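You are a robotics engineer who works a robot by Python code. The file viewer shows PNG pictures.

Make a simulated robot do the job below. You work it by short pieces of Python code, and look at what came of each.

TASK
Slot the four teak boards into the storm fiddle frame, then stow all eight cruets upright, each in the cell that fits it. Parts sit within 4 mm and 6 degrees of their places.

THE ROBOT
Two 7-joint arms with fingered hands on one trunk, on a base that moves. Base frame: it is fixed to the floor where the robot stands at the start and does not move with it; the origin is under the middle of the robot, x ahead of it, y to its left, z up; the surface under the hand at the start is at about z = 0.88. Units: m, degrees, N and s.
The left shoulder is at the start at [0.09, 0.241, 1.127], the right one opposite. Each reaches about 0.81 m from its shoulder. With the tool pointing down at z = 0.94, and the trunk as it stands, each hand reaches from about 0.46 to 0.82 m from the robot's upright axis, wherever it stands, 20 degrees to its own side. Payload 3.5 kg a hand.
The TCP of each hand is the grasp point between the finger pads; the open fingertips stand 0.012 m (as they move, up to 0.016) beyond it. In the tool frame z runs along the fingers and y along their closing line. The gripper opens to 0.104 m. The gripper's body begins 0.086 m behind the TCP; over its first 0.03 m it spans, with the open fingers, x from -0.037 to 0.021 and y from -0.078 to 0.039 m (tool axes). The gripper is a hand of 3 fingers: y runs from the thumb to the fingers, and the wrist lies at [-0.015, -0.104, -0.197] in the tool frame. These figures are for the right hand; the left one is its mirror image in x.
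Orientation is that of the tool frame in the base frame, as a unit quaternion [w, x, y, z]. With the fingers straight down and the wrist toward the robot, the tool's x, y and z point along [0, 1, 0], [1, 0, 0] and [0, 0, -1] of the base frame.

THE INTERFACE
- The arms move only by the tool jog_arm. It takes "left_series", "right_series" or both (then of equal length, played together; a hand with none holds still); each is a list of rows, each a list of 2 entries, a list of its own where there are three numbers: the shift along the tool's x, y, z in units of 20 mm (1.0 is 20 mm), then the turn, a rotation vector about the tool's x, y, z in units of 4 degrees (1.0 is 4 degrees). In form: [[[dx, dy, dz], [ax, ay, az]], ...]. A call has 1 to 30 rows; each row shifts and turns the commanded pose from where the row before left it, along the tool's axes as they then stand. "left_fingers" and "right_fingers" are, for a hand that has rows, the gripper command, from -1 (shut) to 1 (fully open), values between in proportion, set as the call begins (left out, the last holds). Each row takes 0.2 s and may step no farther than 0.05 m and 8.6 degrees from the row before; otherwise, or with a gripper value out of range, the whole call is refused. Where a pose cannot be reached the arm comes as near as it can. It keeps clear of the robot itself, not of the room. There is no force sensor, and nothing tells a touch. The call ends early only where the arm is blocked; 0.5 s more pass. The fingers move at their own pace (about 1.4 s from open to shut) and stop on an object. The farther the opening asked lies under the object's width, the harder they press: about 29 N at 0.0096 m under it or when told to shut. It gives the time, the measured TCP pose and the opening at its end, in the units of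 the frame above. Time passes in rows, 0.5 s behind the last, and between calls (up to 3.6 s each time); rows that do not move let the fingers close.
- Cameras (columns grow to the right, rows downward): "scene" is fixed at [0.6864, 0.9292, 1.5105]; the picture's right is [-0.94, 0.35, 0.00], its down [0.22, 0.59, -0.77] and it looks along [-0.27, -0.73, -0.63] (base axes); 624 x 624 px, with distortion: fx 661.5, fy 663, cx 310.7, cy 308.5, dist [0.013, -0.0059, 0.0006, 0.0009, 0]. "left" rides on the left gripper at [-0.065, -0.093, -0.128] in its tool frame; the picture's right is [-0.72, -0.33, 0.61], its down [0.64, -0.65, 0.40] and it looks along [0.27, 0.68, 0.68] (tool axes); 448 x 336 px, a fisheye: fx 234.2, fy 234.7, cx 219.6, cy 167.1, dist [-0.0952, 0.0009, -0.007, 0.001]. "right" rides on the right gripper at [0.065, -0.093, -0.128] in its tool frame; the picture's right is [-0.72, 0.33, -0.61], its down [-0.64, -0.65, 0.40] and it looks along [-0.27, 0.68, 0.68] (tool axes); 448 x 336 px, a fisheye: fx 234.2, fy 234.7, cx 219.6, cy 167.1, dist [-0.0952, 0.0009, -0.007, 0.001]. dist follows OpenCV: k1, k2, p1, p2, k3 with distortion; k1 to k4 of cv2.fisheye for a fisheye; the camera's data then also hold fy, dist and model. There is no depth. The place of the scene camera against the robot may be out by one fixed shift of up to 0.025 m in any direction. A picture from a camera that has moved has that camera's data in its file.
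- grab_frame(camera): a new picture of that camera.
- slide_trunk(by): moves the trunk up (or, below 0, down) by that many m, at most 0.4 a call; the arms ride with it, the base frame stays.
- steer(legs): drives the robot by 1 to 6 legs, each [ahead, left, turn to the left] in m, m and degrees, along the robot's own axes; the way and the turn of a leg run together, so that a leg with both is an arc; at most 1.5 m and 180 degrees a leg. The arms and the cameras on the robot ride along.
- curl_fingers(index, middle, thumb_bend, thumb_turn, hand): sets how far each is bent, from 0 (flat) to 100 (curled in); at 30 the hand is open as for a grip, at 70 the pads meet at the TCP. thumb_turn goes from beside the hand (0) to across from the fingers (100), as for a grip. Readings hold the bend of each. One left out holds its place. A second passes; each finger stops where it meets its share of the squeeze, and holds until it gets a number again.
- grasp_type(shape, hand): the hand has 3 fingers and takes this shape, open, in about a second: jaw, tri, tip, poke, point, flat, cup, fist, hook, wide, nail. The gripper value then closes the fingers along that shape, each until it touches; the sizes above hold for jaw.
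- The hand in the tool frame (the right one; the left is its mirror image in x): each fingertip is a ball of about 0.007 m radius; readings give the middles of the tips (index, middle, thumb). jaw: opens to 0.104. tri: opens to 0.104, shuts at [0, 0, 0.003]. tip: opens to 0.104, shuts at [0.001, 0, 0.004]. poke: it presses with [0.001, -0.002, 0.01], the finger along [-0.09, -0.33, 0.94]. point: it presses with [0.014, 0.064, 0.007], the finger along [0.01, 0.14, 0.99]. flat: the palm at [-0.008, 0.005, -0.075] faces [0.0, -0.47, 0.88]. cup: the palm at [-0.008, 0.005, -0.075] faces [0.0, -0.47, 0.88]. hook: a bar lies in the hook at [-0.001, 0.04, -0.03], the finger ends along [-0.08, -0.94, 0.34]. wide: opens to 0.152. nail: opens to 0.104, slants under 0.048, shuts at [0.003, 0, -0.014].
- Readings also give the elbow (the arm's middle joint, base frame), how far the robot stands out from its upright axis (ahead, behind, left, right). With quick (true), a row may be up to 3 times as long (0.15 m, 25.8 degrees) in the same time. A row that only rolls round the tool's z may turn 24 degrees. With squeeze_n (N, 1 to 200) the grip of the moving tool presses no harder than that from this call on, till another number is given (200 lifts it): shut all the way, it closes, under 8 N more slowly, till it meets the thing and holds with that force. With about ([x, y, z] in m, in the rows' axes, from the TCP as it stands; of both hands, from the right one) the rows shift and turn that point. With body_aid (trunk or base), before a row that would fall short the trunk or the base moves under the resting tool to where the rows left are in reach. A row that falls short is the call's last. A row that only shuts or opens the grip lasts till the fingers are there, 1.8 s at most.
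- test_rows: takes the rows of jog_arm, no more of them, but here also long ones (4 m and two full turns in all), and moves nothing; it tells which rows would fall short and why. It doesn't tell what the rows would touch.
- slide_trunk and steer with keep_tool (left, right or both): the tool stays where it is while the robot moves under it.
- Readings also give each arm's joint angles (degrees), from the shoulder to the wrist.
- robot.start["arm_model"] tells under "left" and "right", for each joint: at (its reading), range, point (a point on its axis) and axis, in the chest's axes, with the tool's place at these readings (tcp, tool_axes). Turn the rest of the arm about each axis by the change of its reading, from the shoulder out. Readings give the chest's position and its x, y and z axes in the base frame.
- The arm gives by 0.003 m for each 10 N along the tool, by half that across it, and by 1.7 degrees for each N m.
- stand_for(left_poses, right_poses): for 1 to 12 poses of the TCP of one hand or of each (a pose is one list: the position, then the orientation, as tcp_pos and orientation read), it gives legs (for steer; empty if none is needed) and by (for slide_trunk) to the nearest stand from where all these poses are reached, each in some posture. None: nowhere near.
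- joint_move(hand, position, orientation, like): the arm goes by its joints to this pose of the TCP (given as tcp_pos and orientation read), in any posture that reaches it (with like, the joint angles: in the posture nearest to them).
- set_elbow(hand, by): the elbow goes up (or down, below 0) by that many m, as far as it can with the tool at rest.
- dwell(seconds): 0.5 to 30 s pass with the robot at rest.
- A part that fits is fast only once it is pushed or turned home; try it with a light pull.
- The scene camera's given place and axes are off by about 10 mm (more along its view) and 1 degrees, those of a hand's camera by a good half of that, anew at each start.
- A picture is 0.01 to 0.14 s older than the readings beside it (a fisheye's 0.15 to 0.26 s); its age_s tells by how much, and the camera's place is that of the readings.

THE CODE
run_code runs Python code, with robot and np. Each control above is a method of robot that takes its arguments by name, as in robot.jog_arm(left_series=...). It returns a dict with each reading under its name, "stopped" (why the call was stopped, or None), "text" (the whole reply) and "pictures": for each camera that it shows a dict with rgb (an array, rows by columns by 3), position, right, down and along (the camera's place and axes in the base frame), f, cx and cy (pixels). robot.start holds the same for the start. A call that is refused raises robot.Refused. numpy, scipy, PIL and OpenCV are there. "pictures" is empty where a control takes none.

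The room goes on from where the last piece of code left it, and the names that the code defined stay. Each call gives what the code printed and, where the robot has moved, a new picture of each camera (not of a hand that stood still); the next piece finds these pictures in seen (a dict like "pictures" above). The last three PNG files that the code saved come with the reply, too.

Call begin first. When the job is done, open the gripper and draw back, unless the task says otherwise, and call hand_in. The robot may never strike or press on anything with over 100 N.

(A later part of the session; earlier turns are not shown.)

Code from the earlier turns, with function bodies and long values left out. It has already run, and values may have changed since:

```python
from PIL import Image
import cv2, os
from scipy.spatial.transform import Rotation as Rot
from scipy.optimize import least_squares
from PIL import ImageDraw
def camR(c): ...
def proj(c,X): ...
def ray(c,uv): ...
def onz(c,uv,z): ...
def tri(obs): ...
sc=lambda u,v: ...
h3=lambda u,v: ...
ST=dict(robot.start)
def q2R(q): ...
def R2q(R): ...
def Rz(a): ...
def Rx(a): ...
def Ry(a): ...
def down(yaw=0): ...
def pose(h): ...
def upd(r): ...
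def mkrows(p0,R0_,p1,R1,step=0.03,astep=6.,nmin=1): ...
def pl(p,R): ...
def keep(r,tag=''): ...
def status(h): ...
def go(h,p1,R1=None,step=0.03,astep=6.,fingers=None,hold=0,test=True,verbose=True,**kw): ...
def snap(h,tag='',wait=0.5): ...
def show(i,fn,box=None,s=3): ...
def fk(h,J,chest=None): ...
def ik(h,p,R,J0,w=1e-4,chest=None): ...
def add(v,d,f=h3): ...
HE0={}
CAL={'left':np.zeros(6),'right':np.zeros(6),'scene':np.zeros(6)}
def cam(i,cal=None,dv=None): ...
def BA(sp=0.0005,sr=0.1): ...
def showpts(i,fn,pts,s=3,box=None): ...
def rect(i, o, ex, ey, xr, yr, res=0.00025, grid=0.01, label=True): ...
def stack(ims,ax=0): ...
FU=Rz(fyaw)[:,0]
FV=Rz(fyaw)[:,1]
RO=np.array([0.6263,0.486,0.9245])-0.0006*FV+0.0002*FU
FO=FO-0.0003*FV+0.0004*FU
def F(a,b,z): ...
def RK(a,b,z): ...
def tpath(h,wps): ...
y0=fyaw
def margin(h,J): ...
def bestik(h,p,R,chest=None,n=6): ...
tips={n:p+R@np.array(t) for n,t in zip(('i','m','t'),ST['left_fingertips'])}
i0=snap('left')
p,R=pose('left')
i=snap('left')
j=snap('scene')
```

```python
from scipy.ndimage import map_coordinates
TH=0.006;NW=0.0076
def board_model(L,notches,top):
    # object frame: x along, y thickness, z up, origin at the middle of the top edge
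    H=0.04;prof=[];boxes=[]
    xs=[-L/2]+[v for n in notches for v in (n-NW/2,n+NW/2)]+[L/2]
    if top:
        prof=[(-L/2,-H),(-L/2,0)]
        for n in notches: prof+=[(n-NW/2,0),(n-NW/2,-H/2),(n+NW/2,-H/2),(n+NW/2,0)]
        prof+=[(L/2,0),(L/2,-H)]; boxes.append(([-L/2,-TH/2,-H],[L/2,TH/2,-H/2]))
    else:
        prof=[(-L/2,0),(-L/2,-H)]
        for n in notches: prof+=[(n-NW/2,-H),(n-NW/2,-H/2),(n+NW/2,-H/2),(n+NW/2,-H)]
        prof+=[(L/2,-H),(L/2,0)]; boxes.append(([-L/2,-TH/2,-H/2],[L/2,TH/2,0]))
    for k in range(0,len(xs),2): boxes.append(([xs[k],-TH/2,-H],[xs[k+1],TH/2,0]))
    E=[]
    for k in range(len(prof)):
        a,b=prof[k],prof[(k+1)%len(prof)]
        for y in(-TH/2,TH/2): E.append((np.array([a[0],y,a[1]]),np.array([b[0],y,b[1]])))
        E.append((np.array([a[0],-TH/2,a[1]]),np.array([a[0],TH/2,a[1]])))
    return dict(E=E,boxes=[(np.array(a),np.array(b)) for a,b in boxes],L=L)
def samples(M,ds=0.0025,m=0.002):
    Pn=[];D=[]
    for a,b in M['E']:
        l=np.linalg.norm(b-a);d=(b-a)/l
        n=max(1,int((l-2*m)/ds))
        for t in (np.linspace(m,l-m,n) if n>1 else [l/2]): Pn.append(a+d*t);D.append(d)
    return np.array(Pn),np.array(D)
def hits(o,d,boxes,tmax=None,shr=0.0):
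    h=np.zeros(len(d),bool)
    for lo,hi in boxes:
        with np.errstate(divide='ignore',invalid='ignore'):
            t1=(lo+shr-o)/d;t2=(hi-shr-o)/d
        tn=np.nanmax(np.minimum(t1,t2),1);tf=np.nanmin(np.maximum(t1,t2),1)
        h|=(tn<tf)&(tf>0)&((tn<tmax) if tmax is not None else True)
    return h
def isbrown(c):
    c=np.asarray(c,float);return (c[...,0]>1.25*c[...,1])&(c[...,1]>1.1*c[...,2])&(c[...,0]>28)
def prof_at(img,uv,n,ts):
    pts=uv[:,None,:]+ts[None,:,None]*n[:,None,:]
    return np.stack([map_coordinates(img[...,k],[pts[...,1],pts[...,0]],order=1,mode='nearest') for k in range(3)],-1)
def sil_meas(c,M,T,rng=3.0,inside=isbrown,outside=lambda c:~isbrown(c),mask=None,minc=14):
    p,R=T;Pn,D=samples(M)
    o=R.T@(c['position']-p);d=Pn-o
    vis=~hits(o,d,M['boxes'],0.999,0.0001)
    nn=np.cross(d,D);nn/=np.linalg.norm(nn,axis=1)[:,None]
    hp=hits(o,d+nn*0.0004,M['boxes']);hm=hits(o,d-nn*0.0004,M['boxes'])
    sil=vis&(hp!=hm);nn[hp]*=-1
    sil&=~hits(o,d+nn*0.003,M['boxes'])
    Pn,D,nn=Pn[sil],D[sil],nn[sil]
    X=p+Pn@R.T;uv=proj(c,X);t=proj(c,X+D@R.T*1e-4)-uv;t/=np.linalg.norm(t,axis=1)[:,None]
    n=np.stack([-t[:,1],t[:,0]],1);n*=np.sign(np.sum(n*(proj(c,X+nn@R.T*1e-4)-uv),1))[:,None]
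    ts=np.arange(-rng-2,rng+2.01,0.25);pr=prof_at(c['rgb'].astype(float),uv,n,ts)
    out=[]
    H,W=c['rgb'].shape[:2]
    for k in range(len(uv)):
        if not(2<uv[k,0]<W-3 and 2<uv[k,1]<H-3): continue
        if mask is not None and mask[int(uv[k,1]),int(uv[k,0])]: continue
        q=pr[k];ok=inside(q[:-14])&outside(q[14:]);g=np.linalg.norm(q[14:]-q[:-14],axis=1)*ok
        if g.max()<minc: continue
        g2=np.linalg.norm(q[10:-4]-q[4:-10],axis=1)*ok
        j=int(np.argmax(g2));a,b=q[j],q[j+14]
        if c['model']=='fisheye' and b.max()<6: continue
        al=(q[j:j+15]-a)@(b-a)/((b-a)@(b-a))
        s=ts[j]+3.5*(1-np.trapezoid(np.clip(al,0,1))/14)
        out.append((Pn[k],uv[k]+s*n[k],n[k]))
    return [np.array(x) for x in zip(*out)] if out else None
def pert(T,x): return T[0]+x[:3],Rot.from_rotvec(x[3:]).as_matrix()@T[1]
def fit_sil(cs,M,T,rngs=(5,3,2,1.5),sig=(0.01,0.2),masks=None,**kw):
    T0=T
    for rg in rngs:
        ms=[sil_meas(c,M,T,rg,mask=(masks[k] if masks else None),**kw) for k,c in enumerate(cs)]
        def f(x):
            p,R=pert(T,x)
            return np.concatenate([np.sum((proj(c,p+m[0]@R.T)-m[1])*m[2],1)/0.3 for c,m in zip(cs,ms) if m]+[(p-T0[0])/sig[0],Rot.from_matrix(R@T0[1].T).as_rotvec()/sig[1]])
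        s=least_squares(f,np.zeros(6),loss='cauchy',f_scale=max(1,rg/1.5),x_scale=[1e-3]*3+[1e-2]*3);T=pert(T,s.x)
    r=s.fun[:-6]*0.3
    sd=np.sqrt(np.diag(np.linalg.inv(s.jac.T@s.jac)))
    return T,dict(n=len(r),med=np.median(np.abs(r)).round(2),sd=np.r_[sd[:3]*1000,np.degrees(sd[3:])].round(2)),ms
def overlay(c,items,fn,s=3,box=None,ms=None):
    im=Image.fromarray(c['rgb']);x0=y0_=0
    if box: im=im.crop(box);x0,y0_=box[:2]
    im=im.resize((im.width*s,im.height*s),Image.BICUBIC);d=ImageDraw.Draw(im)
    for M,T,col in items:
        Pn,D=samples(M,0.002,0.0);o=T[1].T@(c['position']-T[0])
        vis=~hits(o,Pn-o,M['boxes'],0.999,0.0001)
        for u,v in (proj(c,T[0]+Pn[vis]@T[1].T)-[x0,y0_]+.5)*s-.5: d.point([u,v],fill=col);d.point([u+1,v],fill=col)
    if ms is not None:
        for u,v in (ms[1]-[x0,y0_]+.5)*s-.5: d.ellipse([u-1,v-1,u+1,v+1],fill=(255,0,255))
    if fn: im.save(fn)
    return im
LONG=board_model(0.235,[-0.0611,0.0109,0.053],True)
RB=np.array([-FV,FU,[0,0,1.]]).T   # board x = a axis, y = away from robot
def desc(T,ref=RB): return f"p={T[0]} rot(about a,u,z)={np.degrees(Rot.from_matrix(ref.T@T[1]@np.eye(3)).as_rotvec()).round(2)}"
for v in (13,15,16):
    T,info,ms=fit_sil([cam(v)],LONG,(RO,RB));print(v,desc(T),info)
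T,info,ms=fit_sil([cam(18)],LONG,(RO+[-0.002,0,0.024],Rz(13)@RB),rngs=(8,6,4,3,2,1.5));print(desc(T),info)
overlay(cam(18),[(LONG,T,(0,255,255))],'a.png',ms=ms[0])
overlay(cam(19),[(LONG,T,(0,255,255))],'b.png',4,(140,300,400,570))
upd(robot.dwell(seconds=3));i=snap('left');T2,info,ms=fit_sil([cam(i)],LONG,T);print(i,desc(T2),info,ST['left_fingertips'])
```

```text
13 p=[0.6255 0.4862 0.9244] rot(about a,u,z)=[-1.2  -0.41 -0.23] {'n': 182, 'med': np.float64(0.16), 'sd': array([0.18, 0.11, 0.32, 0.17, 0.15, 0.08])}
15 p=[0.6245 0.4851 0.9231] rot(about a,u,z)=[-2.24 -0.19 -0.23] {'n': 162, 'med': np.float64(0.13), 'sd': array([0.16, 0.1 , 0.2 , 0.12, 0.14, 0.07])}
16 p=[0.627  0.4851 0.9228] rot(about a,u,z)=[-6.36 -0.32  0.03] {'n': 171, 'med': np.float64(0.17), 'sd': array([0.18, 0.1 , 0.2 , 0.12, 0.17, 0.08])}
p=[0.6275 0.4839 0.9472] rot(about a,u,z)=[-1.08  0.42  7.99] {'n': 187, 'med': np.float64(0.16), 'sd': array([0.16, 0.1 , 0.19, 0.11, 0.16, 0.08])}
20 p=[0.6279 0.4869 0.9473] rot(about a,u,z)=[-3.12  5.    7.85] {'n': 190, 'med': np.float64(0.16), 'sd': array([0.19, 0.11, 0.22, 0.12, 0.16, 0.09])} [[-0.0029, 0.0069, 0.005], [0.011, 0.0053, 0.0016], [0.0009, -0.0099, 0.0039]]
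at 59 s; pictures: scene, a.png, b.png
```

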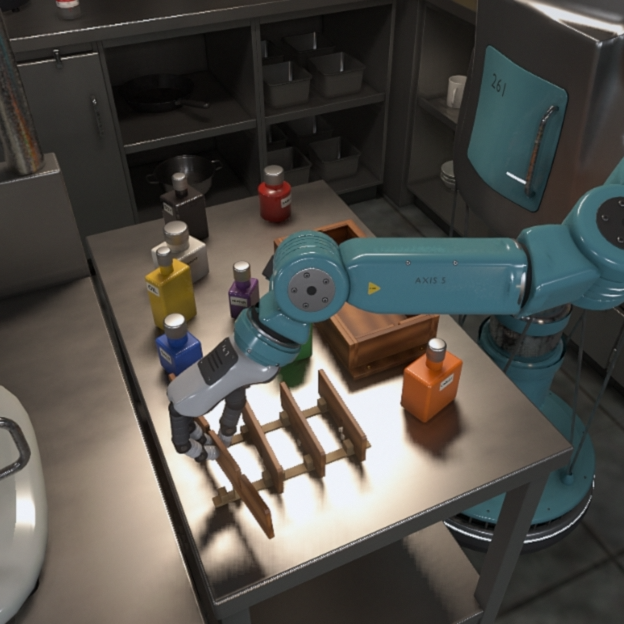

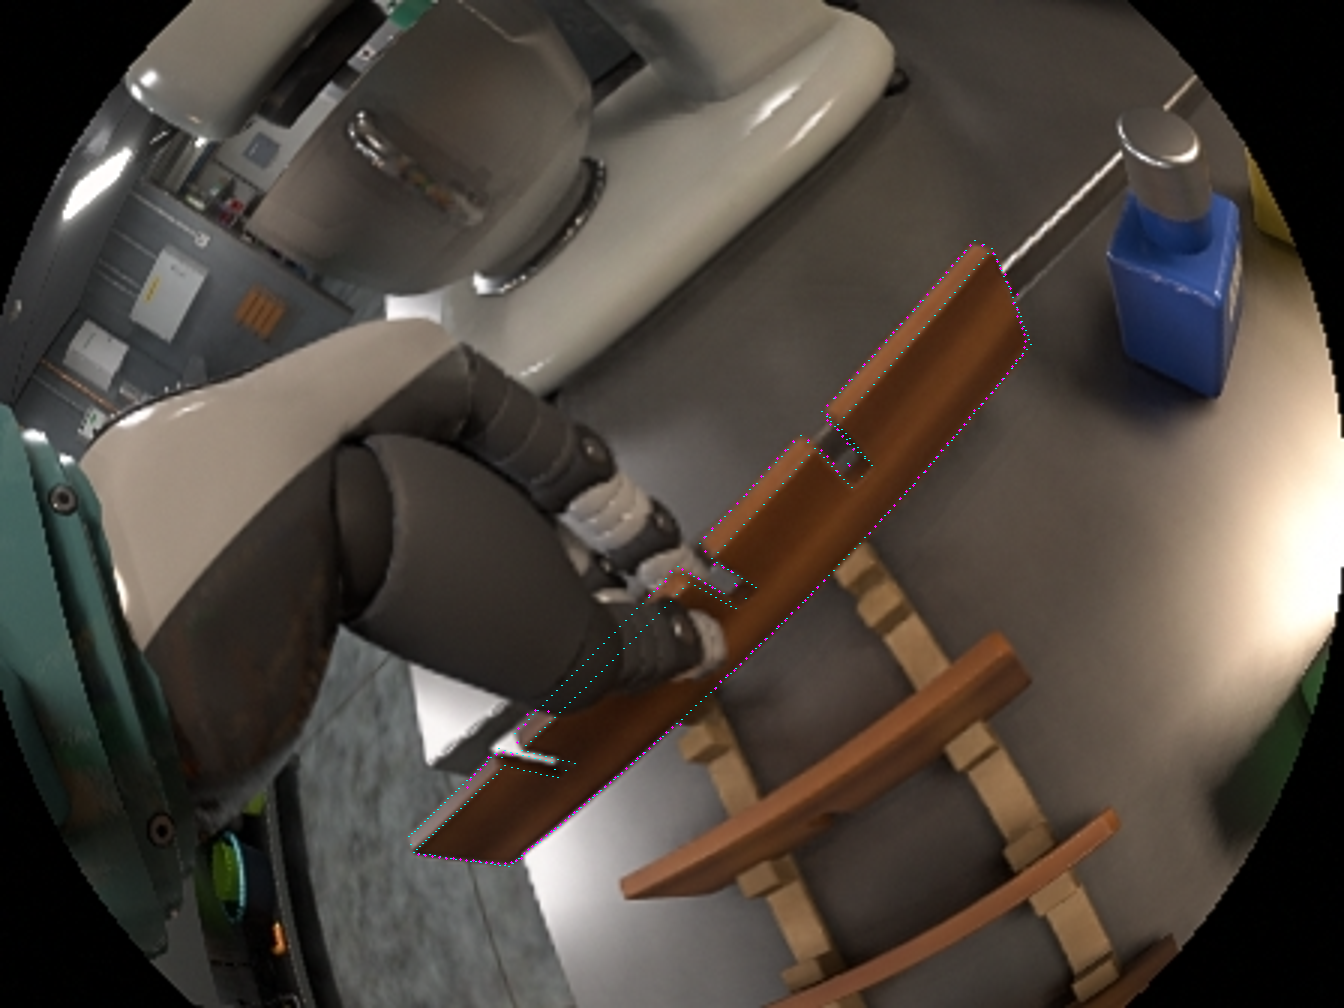

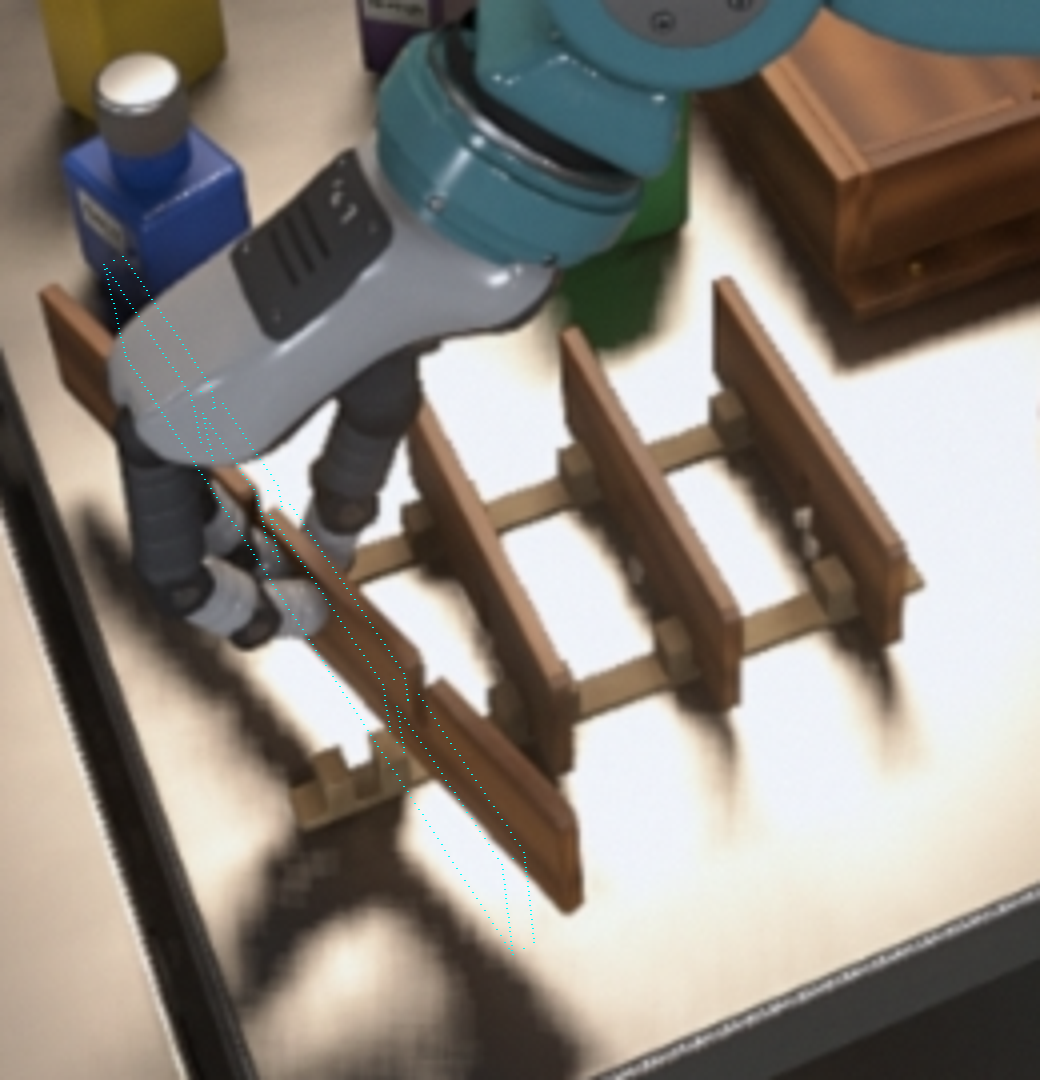

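```python
T=T2
for k in range(5):
    i=snap('left');T,info,ms=fit_sil([cam(i)],LONG,T,rngs=(14,10,6,4,3,2,1.5));print(i,ST['time_s'],desc(T),info['n'],info['med'],ST['left_fingertips'],ST['left_bend'],ST['left_grip_width'])
overlay(cam(i),[(LONG,T,(0,255,255))],'a.png',ms=ms[0])
```

```text
21 59.1 p=[0.628  0.4869 0.9472] rot(about a,u,z)=[-3.26  5.    7.89] 192 0.14 [[-0.0029, 0.0069, 0.005], [0.011, 0.0053, 0.0016], [0.0009, -0.0099, 0.0039]] [70.0, 71.0, 70.0, 100.0] 0.0
22 59.7 p=[0.628  0.487  0.9473] rot(about a,u,z)=[-3.2   5.01  7.9 ] 190 0.14 [[-0.0029, 0.0069, 0.005], [0.011, 0.0053, 0.0016], [0.0009, -0.0099, 0.0039]] [70.0, 71.0, 70.0, 100.0] 0.0
23 60.2 p=[0.628  0.4869 0.9472] rot(about a,u,z)=[-3.23  5.01  7.91] 190 0.16 [[-0.0029, 0.0069, 0.005], [0.011, 0.0053, 0.0016], [0.0009, -0.0099, 0.0039]] [70.0, 71.0, 70.0, 100.0] 0.0
24 60.7 p=[0.6279 0.487  0.9472] rot(about a,u,z)=[-3.12  4.97  7.88] 190 0.15 [[-0.0029, 0.0069, 0.005], [0.011, 0.0053, 0.0016], [0.0009, -0.0099, 0.0039]] [70.0, 71.0, 70.0, 100.0] 0.0
25 61.2 p=[0.628  0.4871 0.9472] rot(about a,u,z)=[-3.16  5.01  7.92] 191 0.15 [[-0.0029, 0.0069, 0.005], [0.011, 0.0053, 0.0016], [0.0009, -0.0099, 0.0039]] [70.0, 71.0, 70.0, 100.0] 0.0
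at 61 s; pictures: scene, a.png
```

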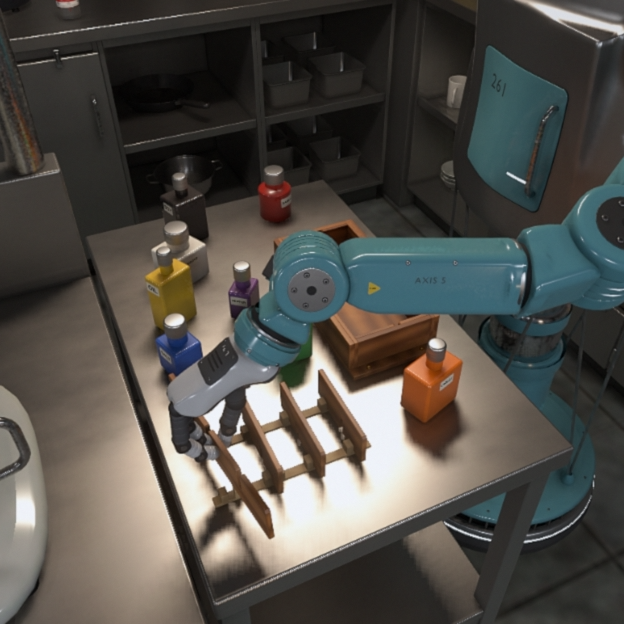

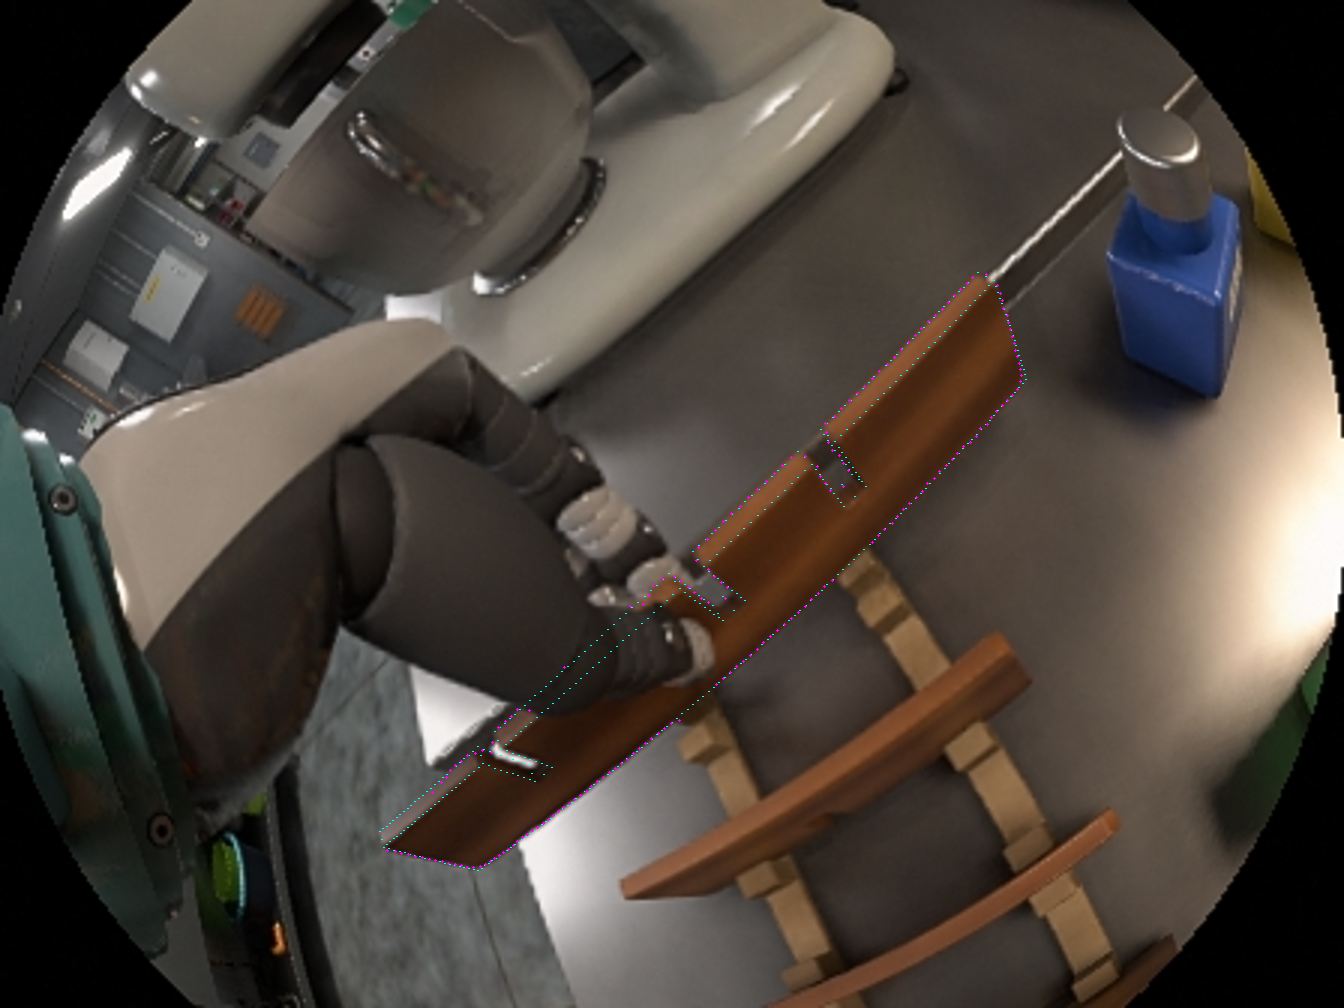

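```python
def inv(T): return -T[1].T@T[0],T[1].T
def mul(A,B): return A[0]+A[1]@B[0],A[1]@B[1]
def camT(c): return np.array(c['position']),camR(c)
def toolT(i):
    # tool pose that goes with the (corrected) camera of view i
    c=cam(i);h=c['name'];cal=CAL[h]
    HE=(HE0[h][0]+HE0[h][1]@cal[:3],HE0[h][1]@Rot.from_rotvec(cal[3:]).as_matrix())
    return mul(camT(c),inv(HE))
G=mul(inv(toolT(25)),T)
RG=np.array([[-1,0,0],[0,1,0],[0,0,-1.]])
def dG(G): return f"in hand p={(G[0]*1000).round(1)} rot={np.degrees(Rot.from_matrix(RG.T@G[1]).as_rotvec()).round(2)}"
def track(M,h='left',rngs=(6,4,3,2,1.5),fn=None):
    global G
    i=snap(h);Tt=toolT(i)
    T,info,ms=fit_sil([cam(i)],M,mul(Tt,G),rngs=rngs)
    G=mul(inv(Tt),T);print(i,dG(G),info['n'],info['med'],ST[h+'_fingertips'])
    if fn: overlay(cam(i),[(M,T,(0,255,255))],fn,ms=ms[0])
    return i,T
print(dG(G))
p,R=pose('left')
go('left',p+[0,0,0.06],R,step=0.012);go('left',p+[-0.02,0,0.14],R,step=0.02)
i,T=track(LONG)
go('left',[0.44,0.38,1.09],down(y0),step=0.02)
i,T=track(LONG,fn='a.png')
```

```text
in hand p=[-1.7  0.8 -4.3] rot=[-3.58  4.99  7.72]
left p=[0.6275 0.489  1.0034] rv=[ 0.1 -0.4  4. ] w=0.0 J=[78.2, 35.5, -59.1, 61.1, 51.7, -65.7, 25.7] el=[0.2537, 0.5681, 1.1611] err mm [-0.3 -0.4  0.4] deg [0. 0. 0.]
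left p=[0.6076 0.49   1.0801] rv=[ 0.1 -0.4  4. ] w=0.0 J=[84.1, 38.5, -56.3, 68.6, 53.7, -76.6, 26.7] el=[0.2494, 0.581, 1.1896] err mm [-0.2  0.6 -2.9] deg [0. 0. 0.]
26 in hand p=[-1.8  0.8 -4.4] rot=[-3.55  5.08  8.66] 202 0.15 [[-0.0029, 0.0069, 0.005], [0.011, 0.0053, 0.0016], [0.0009, -0.0099, 0.0039]]
left p=[0.4384 0.3805 1.0919] rv=[-0.1  0.2  3.5] w=0.0 J=[79.8, 48.0, -57.3, 120.0, 55.1, -98.3, 62.6] el=[0.2128, 0.6211, 1.1816] err mm [-1.6  0.5  1.9] deg [-0.1  0.2 -0.3]
27 in hand p=[-4.4  2.2 -4. ] rot=[-5.88  3.66  6.69] 171 0.15 [[-0.0088, 0.0079, 0.0041], [0.0111, 0.0062, 0.003], [-0.0019, -0.0085, 0.0023]]
at 68 s; pictures: scene, left, a.png
```

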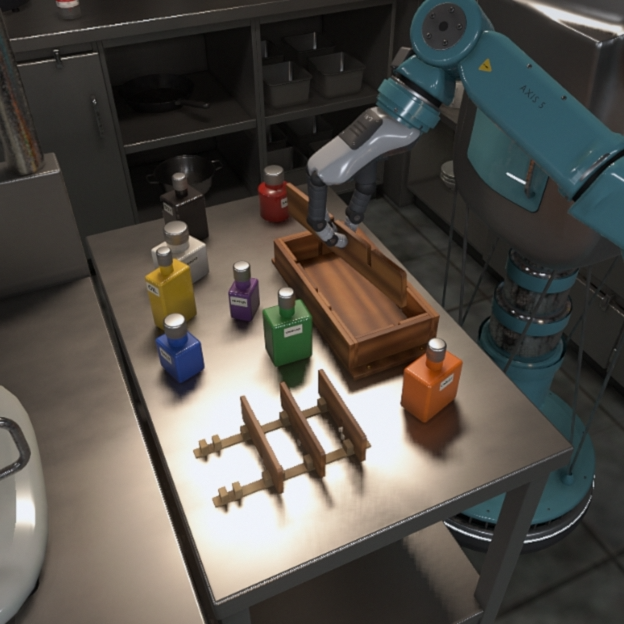

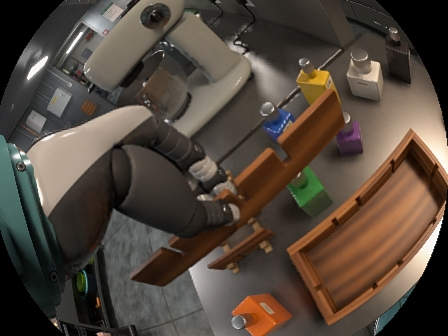

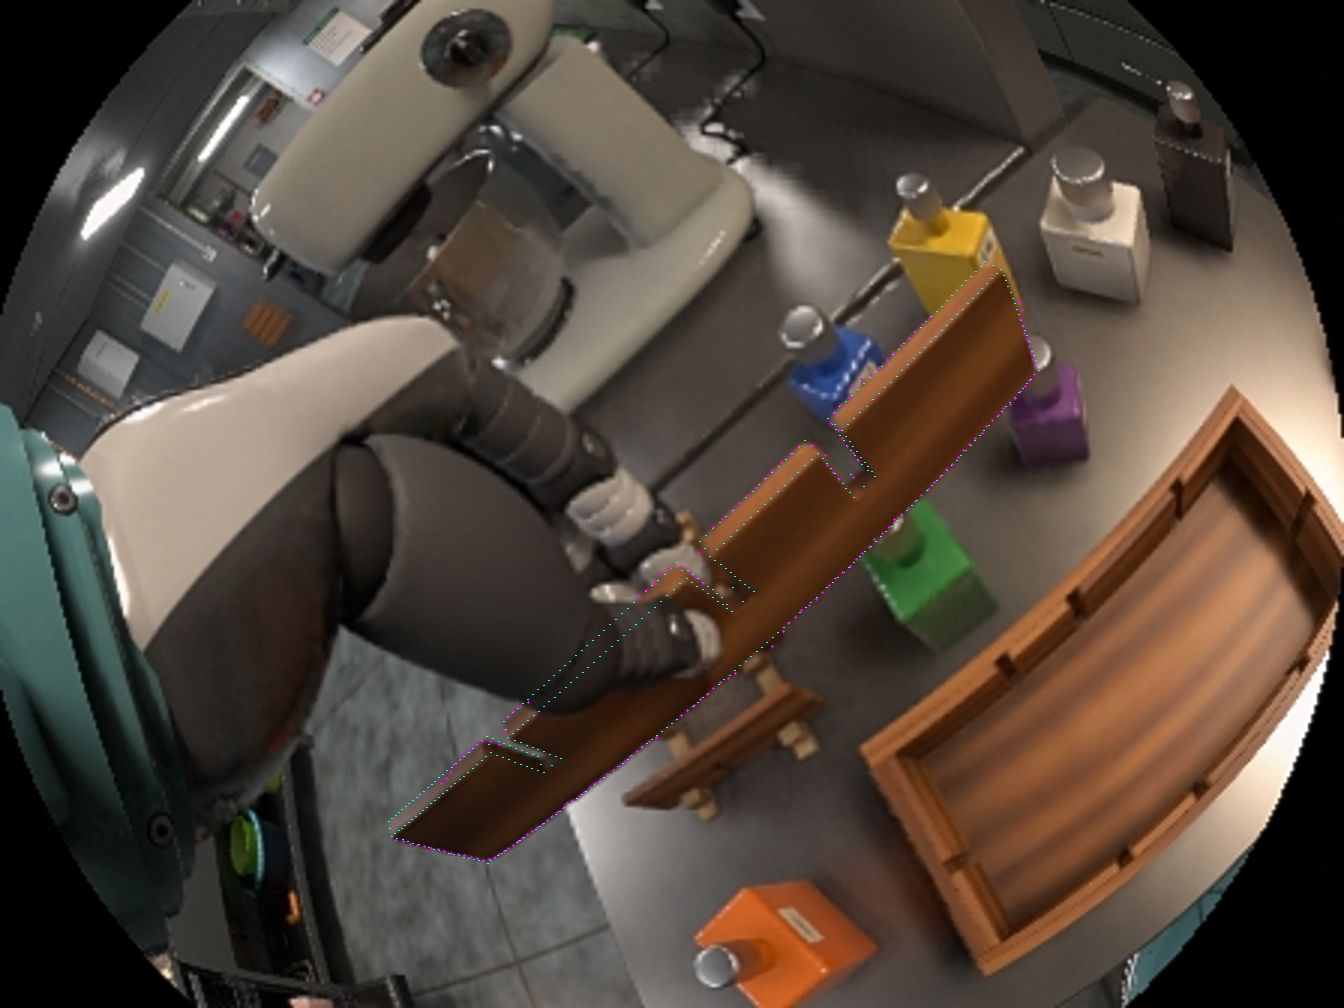

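```python
go('left',F(0,0,1.07),down(y0-90),step=0.02,astep=5)
i,T=track(LONG)
go('left',F(0,0,1.05),down(y0-186),step=0.02,astep=5)
i,T=track(LONG,fn='a.png')
```

```text
left p=[0.3771 0.2671 1.072 ] rv=[ -0.2   0.  -86. ] w=0.0 J=[75.9, 39.4, -54.9, 108.0, 95.3, -80.8, -22.2] el=[0.2422, 0.5833, 1.1564] err mm [ 2.  -1.1  2. ] deg [-0.1  0.1  0.2]
28 in hand p=[-3.7  2.8 -4.4] rot=[-6.13  4.58 13.04] 153 0.17 [[-0.0034, 0.0079, 0.0047], [0.0109, 0.0053, 0.0028], [-0.0013, -0.008, 0.0031]]
left p=[0.3752 0.2694 1.0486] rv=[  0.1   0.1 177.9] w=0.0 J=[101.2, 15.7, -94.8, 71.5, 126.5, -109.4, -121.7] el=[0.2989, 0.4607, 1.2515] err mm [ 0.1  1.2 -1.4] deg [-0.1  0.1  0.1]
29 in hand p=[-4.   1.1 -4.6] rot=[-5.95  4.92  5.21] 149 0.14 [[-0.0078, 0.007, 0.004], [0.0095, 0.006, 0.0032], [-0.0011, -0.009, 0.003]]
at 78 s; pictures: scene, left, a.png
```

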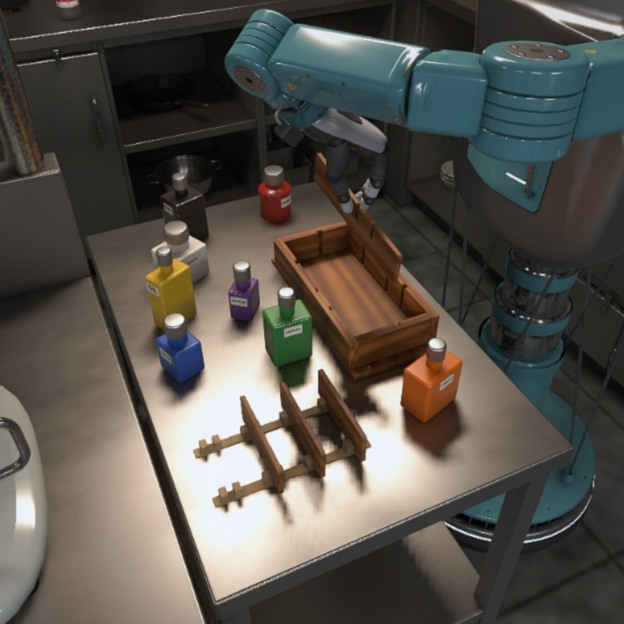

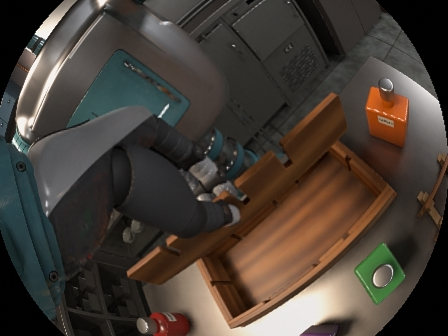

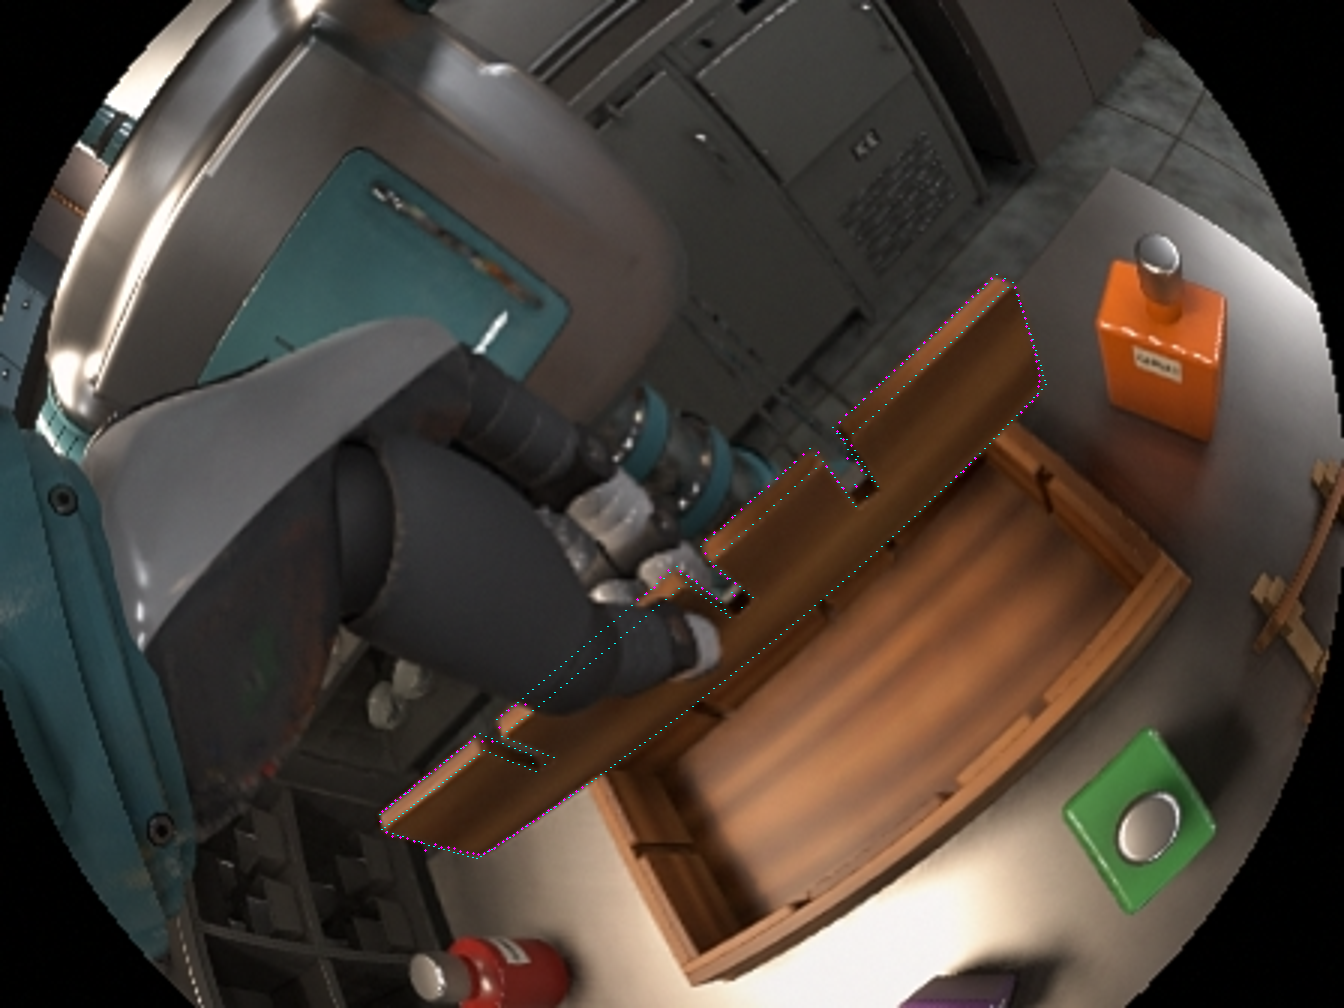

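```python
RBF=Rz(180)@RB
Tt=mul((F(0,0.007,0.985),RBF),inv(G))
go('left',*Tt,step=0.012,astep=2)
i,T=track(LONG)
r=upd(robot.jog_arm(left_series=[[[0,0,0],[0,0,0]]]*3,left_fingers=-1,squeeze_n=8))
for k in range(4):
    i,T=track(LONG,rngs=(10,6,4,3,2,1.5),fn='a.png');print(desc(T,RBF),ST['left_grip_width'],ST['left_bend'])
```

```text
left p=[0.3684 0.2648 0.9796] rv=[  8.8  -7.1 177.9] w=0.0 J=[93.1, 9.4, -98.8, 61.8, 123.1, -110.2, -124.6] el=[0.3027, 0.4301, 1.2115] err mm [-0.3  0.6 -0.4] deg [-0.2 -0.4 -0.3]
30 in hand p=[-5.2  0.8 -5. ] rot=[-2.99  3.33  4.2 ] 99 0.09 [[-0.0056, 0.0073, 0.0037], [0.0118, 0.0044, 0.0027], [-0.0014, -0.0086, 0.0032]]
31 in hand p=[-3.6  0.4 -4.5] rot=[-1.14  3.37  6.82] 90 0.11 [[-0.0071, 0.0081, 0.0038], [0.0114, 0.0061, 0.0048], [-0.0007, -0.0088, 0.0037]]
p=[0.37   0.2688 0.9858] rot(about a,u,z)=[ 4.64 -1.82  1.42] 0.0 [69.0, 70.0, 70.0, 100.0]
32 in hand p=[-4.1  0.7 -6.4] rot=[-1.94  4.67  6.29] 98 0.27 [[-0.0071, 0.0081, 0.0038], [0.0114, 0.0061, 0.0048], [-0.0007, -0.0088, 0.0037]]
p=[0.3699 0.2691 0.9877] rot(about a,u,z)=[ 3.93 -0.46  0.92] 0.0 [69.0, 70.0, 70.0, 100.0]
33 in hand p=[-4.   0.7 -6.5] rot=[-2.    4.66  6.25] 98 0.32 [[-0.0071, 0.0081, 0.0038], [0.0114, 0.0061, 0.0048], [-0.0007, -0.0088, 0.0037]]
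p=[0.3699 0.269  0.9877] rot(about a,u,z)=[ 3.87 -0.46  0.88] 0.0 [69.0, 70.0, 70.0, 100.0]
34 in hand p=[-4.2  0.7 -5.7] rot=[-1.49  5.54  6.79] 97 0.27 [[-0.0071, 0.0081, 0.0038], [0.0112, 0.0058, 0.0036], [-0.0007, -0.0088, 0.0037]]
p=[0.3699 0.2692 0.987 ] rot(about a,u,z)=[4.4  0.36 1.48] 0.0 [69.0, 70.0, 70.0, 100.0]
at 83 s; pictures: scene, left, a.png
```

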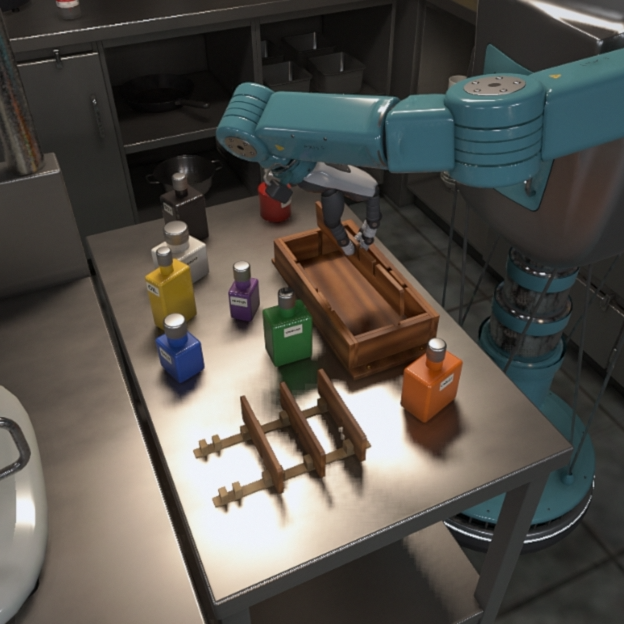

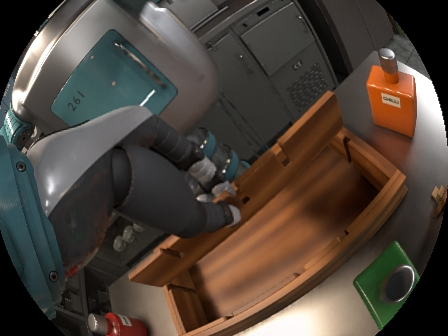

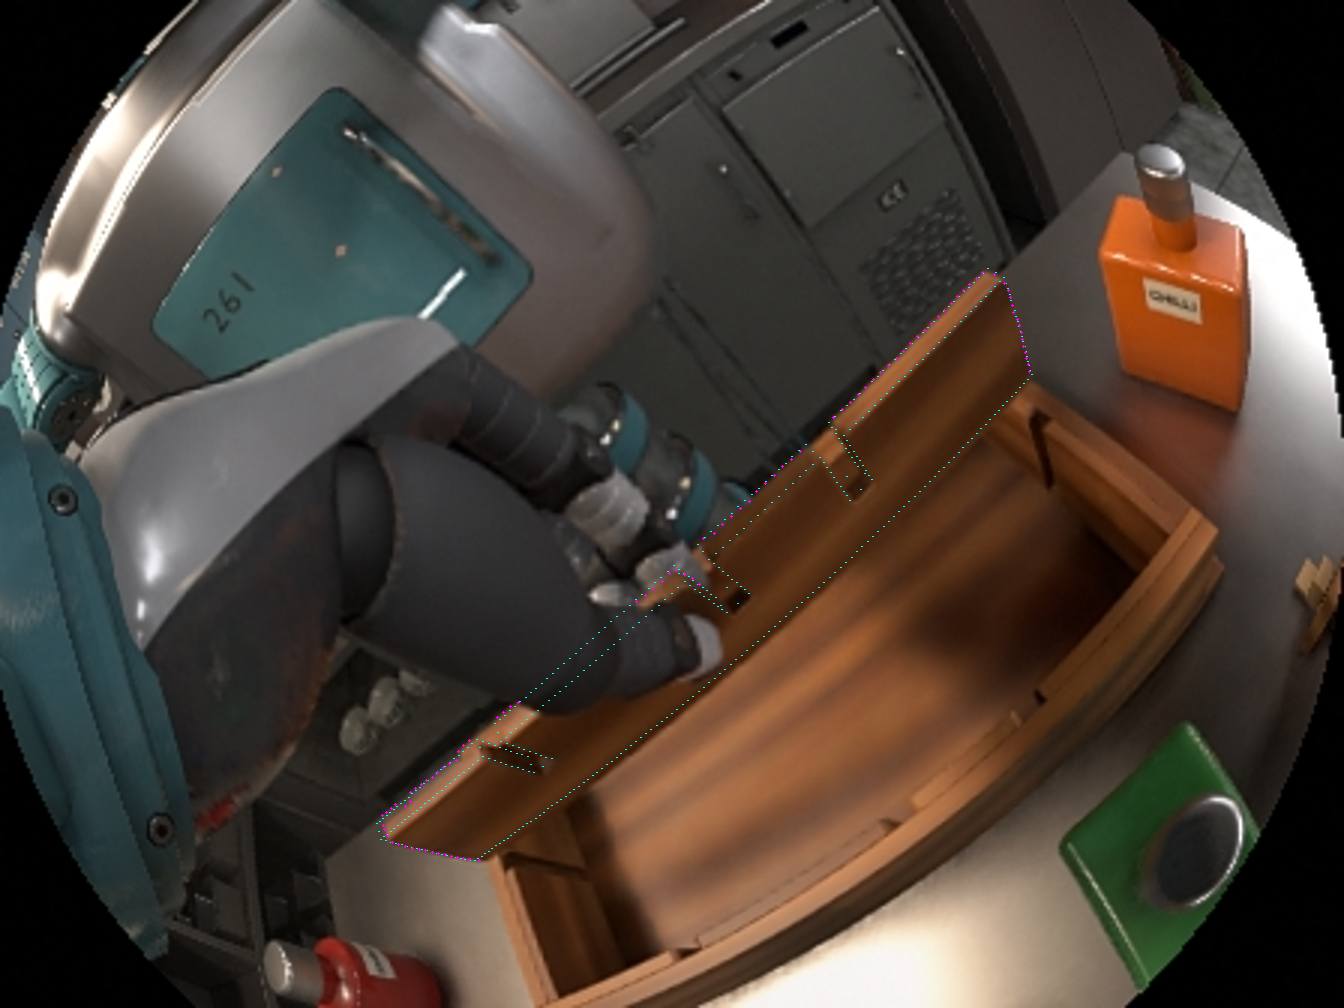

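```python
def polymask(pts,s=3,dil=3,shape=(336,448)):
    m=np.zeros(shape,np.uint8);cv2.fillPoly(m,[np.round(np.array(pts)/s).astype(np.int32)],1)
    return cv2.dilate(m,np.ones((2*dil+1,)*2,np.uint8))>0
HM=polymask([(0,400),(90,440),(140,405),(370,318),(430,316),(480,350),(560,410),(610,450),(690,540),(715,590),(728,650),(705,680),(620,700),(560,720),(510,700),(340,630),(290,760),(190,820),(190,950),(0,1008)])
yy,xx=np.mgrid[:336,:448];HM|=np.hypot(xx-223.5,yy-167.5)>219
GA=[-0.0528,-0.0109,0.0609];GB=0.007;IA=0.114;IB=0.0538;WW=0.012
def frame_model():
    # x=a, y=-b, z up from the rim
    E=[];v=lambda *a:np.array(a,float);oa,ob=IA+WW,IB+WW;g=0.0038;dp=0.005
    def loop(P_):
        for k in range(len(P_)): E.append((v(*P_[k],0),v(*P_[(k+1)%len(P_)],0)))
    loop([(-oa,-ob),(oa,-ob),(oa,ob),(-oa,ob)])
    P_=[(-IA,-IB)]
    for a in GA: P_+=[(a-g,-IB),(a-g,-IB-dp),(a+g,-IB-dp),(a+g,-IB)]
    P_+=[(IA,-IB),(IA,-GB-g),(IA+dp,-GB-g),(IA+dp,-GB+g),(IA,-GB+g),(IA,IB)]
    for a in GA[::-1]: P_+=[(a+g,IB),(a+g,IB+dp),(a-g,IB+dp),(a-g,IB)]
    P_+=[(-IA,IB),(-IA,-GB+g),(-IA-dp,-GB+g),(-IA-dp,-GB-g),(-IA,-GB-g)]
    loop(P_)
    B=[(v(-oa,-ob,-.04),v(oa,-IB-dp,0)),(v(-oa,IB+dp,-.04),v(oa,ob,0)),(v(-oa,-ob,-.04),v(-IA-dp,ob,0)),(v(IA+dp,-ob,-.04),v(oa,ob,0))]
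    return dict(E=E,boxes=B)
FR=frame_model();TF=(FO.copy(),RB)
def edge_meas(c,M,T,rng,mask=None,occ=(),minc=10,ds=0.0025,skip_crease=False):
    p,R=T;Pn,D=samples(M,ds)
    o=R.T@(c['position']-p);d=Pn-o
    ok=~hits(o,d,M['boxes'],0.999,0.0001)
    X=p+Pn@R.T
    for M2,T2 in occ:
        o2=T2[1].T@(c['position']-T2[0]);ok&=~hits(o2,(X-c['position'])@T2[1],M2['boxes'],1.0,-0.0025)
    Pn,D,X=Pn[ok],D[ok],X[ok]
    uv=proj(c,X);t=proj(c,X+D@R.T*1e-4)-uv;t/=np.linalg.norm(t,axis=1)[:,None];n=np.stack([-t[:,1],t[:,0]],1)
    H,W=c['rgb'].shape[:2];ok=(uv[:,0]>4)&(uv[:,0]<W-5)&(uv[:,1]>4)&(uv[:,1]<H-5)
    Pn,uv,n,t=Pn[ok],uv[ok],n[ok],t[ok]
    if mask is not None:
        ok=~mask[uv[:,1].round().astype(int),uv[:,0].round().astype(int)];Pn,uv,n,t=Pn[ok],uv[ok],n[ok],t[ok]
    ts=np.arange(-rng-1.5,rng+1.51,0.25);img=c['rgb'].astype(float)
    pr=sum(prof_at(img,uv+t*k,n,ts) for k in(-1,0,1))/3
    g=np.linalg.norm(pr[:,6:]-pr[:,:-6],axis=2);tm=ts[3:-3];out=[]
    for k in range(len(uv)):
        gk=g[k];pk=[j for j in range(2,len(gk)-2) if gk[j]>=gk[j-1] and gk[j]>gk[j+1] and gk[j]>minc]
        if not pk: continue
        j=max(pk,key=lambda j:np.sqrt(gk[j])*np.exp(-0.5*(tm[j]/rng)**2))
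        lo,hi=max(0,j-4),min(len(gk),j+5);w=np.clip(gk[lo:hi]-0.6*gk[j],0,None)
        out.append((Pn[k],uv[k]+n[k]*(w@tm[lo:hi]/w.sum()),n[k]))
    return [np.array(x) for x in zip(*out)] if out else None
def fit_e(cs,M,T,rngs=(3,2,1.5),sig=(0.01,0.2),masks=None,occ=(),**kw):
    T0=T
    for rg in rngs:
        ms=[edge_meas(c,M,T,rg,mask=(masks[k] if masks else None),occ=occ,**kw) for k,c in enumerate(cs)]
        def f(x):
            p,R=pert(T,x)
            return np.concatenate([np.sum((proj(c,p+m[0]@R.T)-m[1])*m[2],1)/0.3 for c,m in zip(cs,ms) if m]+[(p-T0[0])/sig[0],Rot.from_matrix(R@T0[1].T).as_rotvec()/sig[1]])
        s=least_squares(f,np.zeros(6),loss='cauchy',f_scale=max(1,rg/1.5),x_scale=[1e-3]*3+[1e-2]*3);T=pert(T,s.x)
    r=s.fun[:-6]*0.3
    sd=np.sqrt(np.diag(np.linalg.inv(s.jac.T@s.jac)))
    return T,dict(n=len(r),med=float(np.median(np.abs(r)).round(2)),sd=np.r_[sd[:3]*1000,np.degrees(sd[3:])].round(2)),ms
def rel(T): # pose against the frame: a, b, z in mm
    q=RB.T@(T[0]-FO);return np.array([q[0],-q[1],q[2]])*1000
def setcam(c,Tc):
    d=dict(c);d.update(position=Tc[0],right=Tc[1][:,0],down=Tc[1][:,1],along=Tc[1][:,2],done=True);return d
def anchor(c,mask=None,occ=(),sig=(0.002,0.006),rngs=(3,2,1.5),verbose=True):
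    T,info,ms=fit_e([c],FR,TF,masks=[mask],occ=occ,sig=sig,rngs=rngs)
    if verbose: print('  frame seen at',rel(T).round(1),np.degrees(Rot.from_matrix(RB.T@T[1]).as_rotvec()).round(2),info['n'],info['med'])
    return setcam(c,mul(mul(TF,inv(T)),camT(c))),ms[0]
for v in (0,3,4,5,6,10,11,12,27): anchor(cam(v),HM if v else None)
Tb=mul(toolT(34),G)
for v in (31,32,33,34):
    T,info,ms=fit_e([cam(v)],LONG,Tb,masks=[HM]);print(v,dG(mul(inv(toolT(v)),T)),info)
c,m=anchor(cam(34),HM,[(LONG,T)])
overlay(cam(34),[(LONG,T,(0,255,255))],'a.png',ms=ms[0])
overlay(c,[(FR,TF,(0,255,255))],'b.png',ms=m)
```

```text
frame seen at [-1.  -0.2  1.3] [-0.52  0.21 -0.03] 536 0.09
  frame seen at [-0.2  0.8  1.7] [0.48 0.62 0.1 ] 519 0.09
  frame seen at [-1.   0.1  0.2] [ 1.12  0.07 -0.16] 542 0.13
  frame seen at [-0.2  0.6  1. ] [0.45 0.16 0.19] 522 0.11
  frame seen at [ 0.3 -0.1  0.2] [ 0.11 -0.07  0.1 ] 505 0.09
  frame seen at [-0.1 -0.8 -0.1] [0.47 0.34 0.11] 410 0.1
  frame seen at [-0.1  0.3  0.9] [1.02 0.31 0.1 ] 423 0.13
  frame seen at [0.7 0.9 1.5] [0.49 0.7  0.23] 387 0.1
  frame seen at [-0.2  1.   1.6] [-0.07  0.43  0.01] 477 0.09
31 in hand p=[-3.9  1.9 -5.8] rot=[-6.25  4.95  6.91] {'n': 244, 'med': 0.53, 'sd': array([0.18, 0.15, 0.18, 0.13, 0.2 , 0.13])}
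32 in hand p=[-3.2  1.2 -3.8] rot=[-4.23  3.14  6.23] {'n': 253, 'med': 0.21, 'sd': array([0.16, 0.13, 0.16, 0.11, 0.13, 0.1 ])}
33 in hand p=[-3.2  1.2 -3.8] rot=[-4.26  3.1   6.19] {'n': 254, 'med': 0.22, 'sd': array([0.15, 0.12, 0.15, 0.11, 0.12, 0.1 ])}
34 in hand p=[-3.5  1.1 -3.9] rot=[-3.76  4.53  6.75] {'n': 250, 'med': 0.21, 'sd': array([0.13, 0.12, 0.13, 0.1 , 0.12, 0.09])}
  frame seen at [0.3 0.1 1. ] [-0.31 -0.55  0.02] 257 0.12
at 83 s; pictures: a.png, b.png
```

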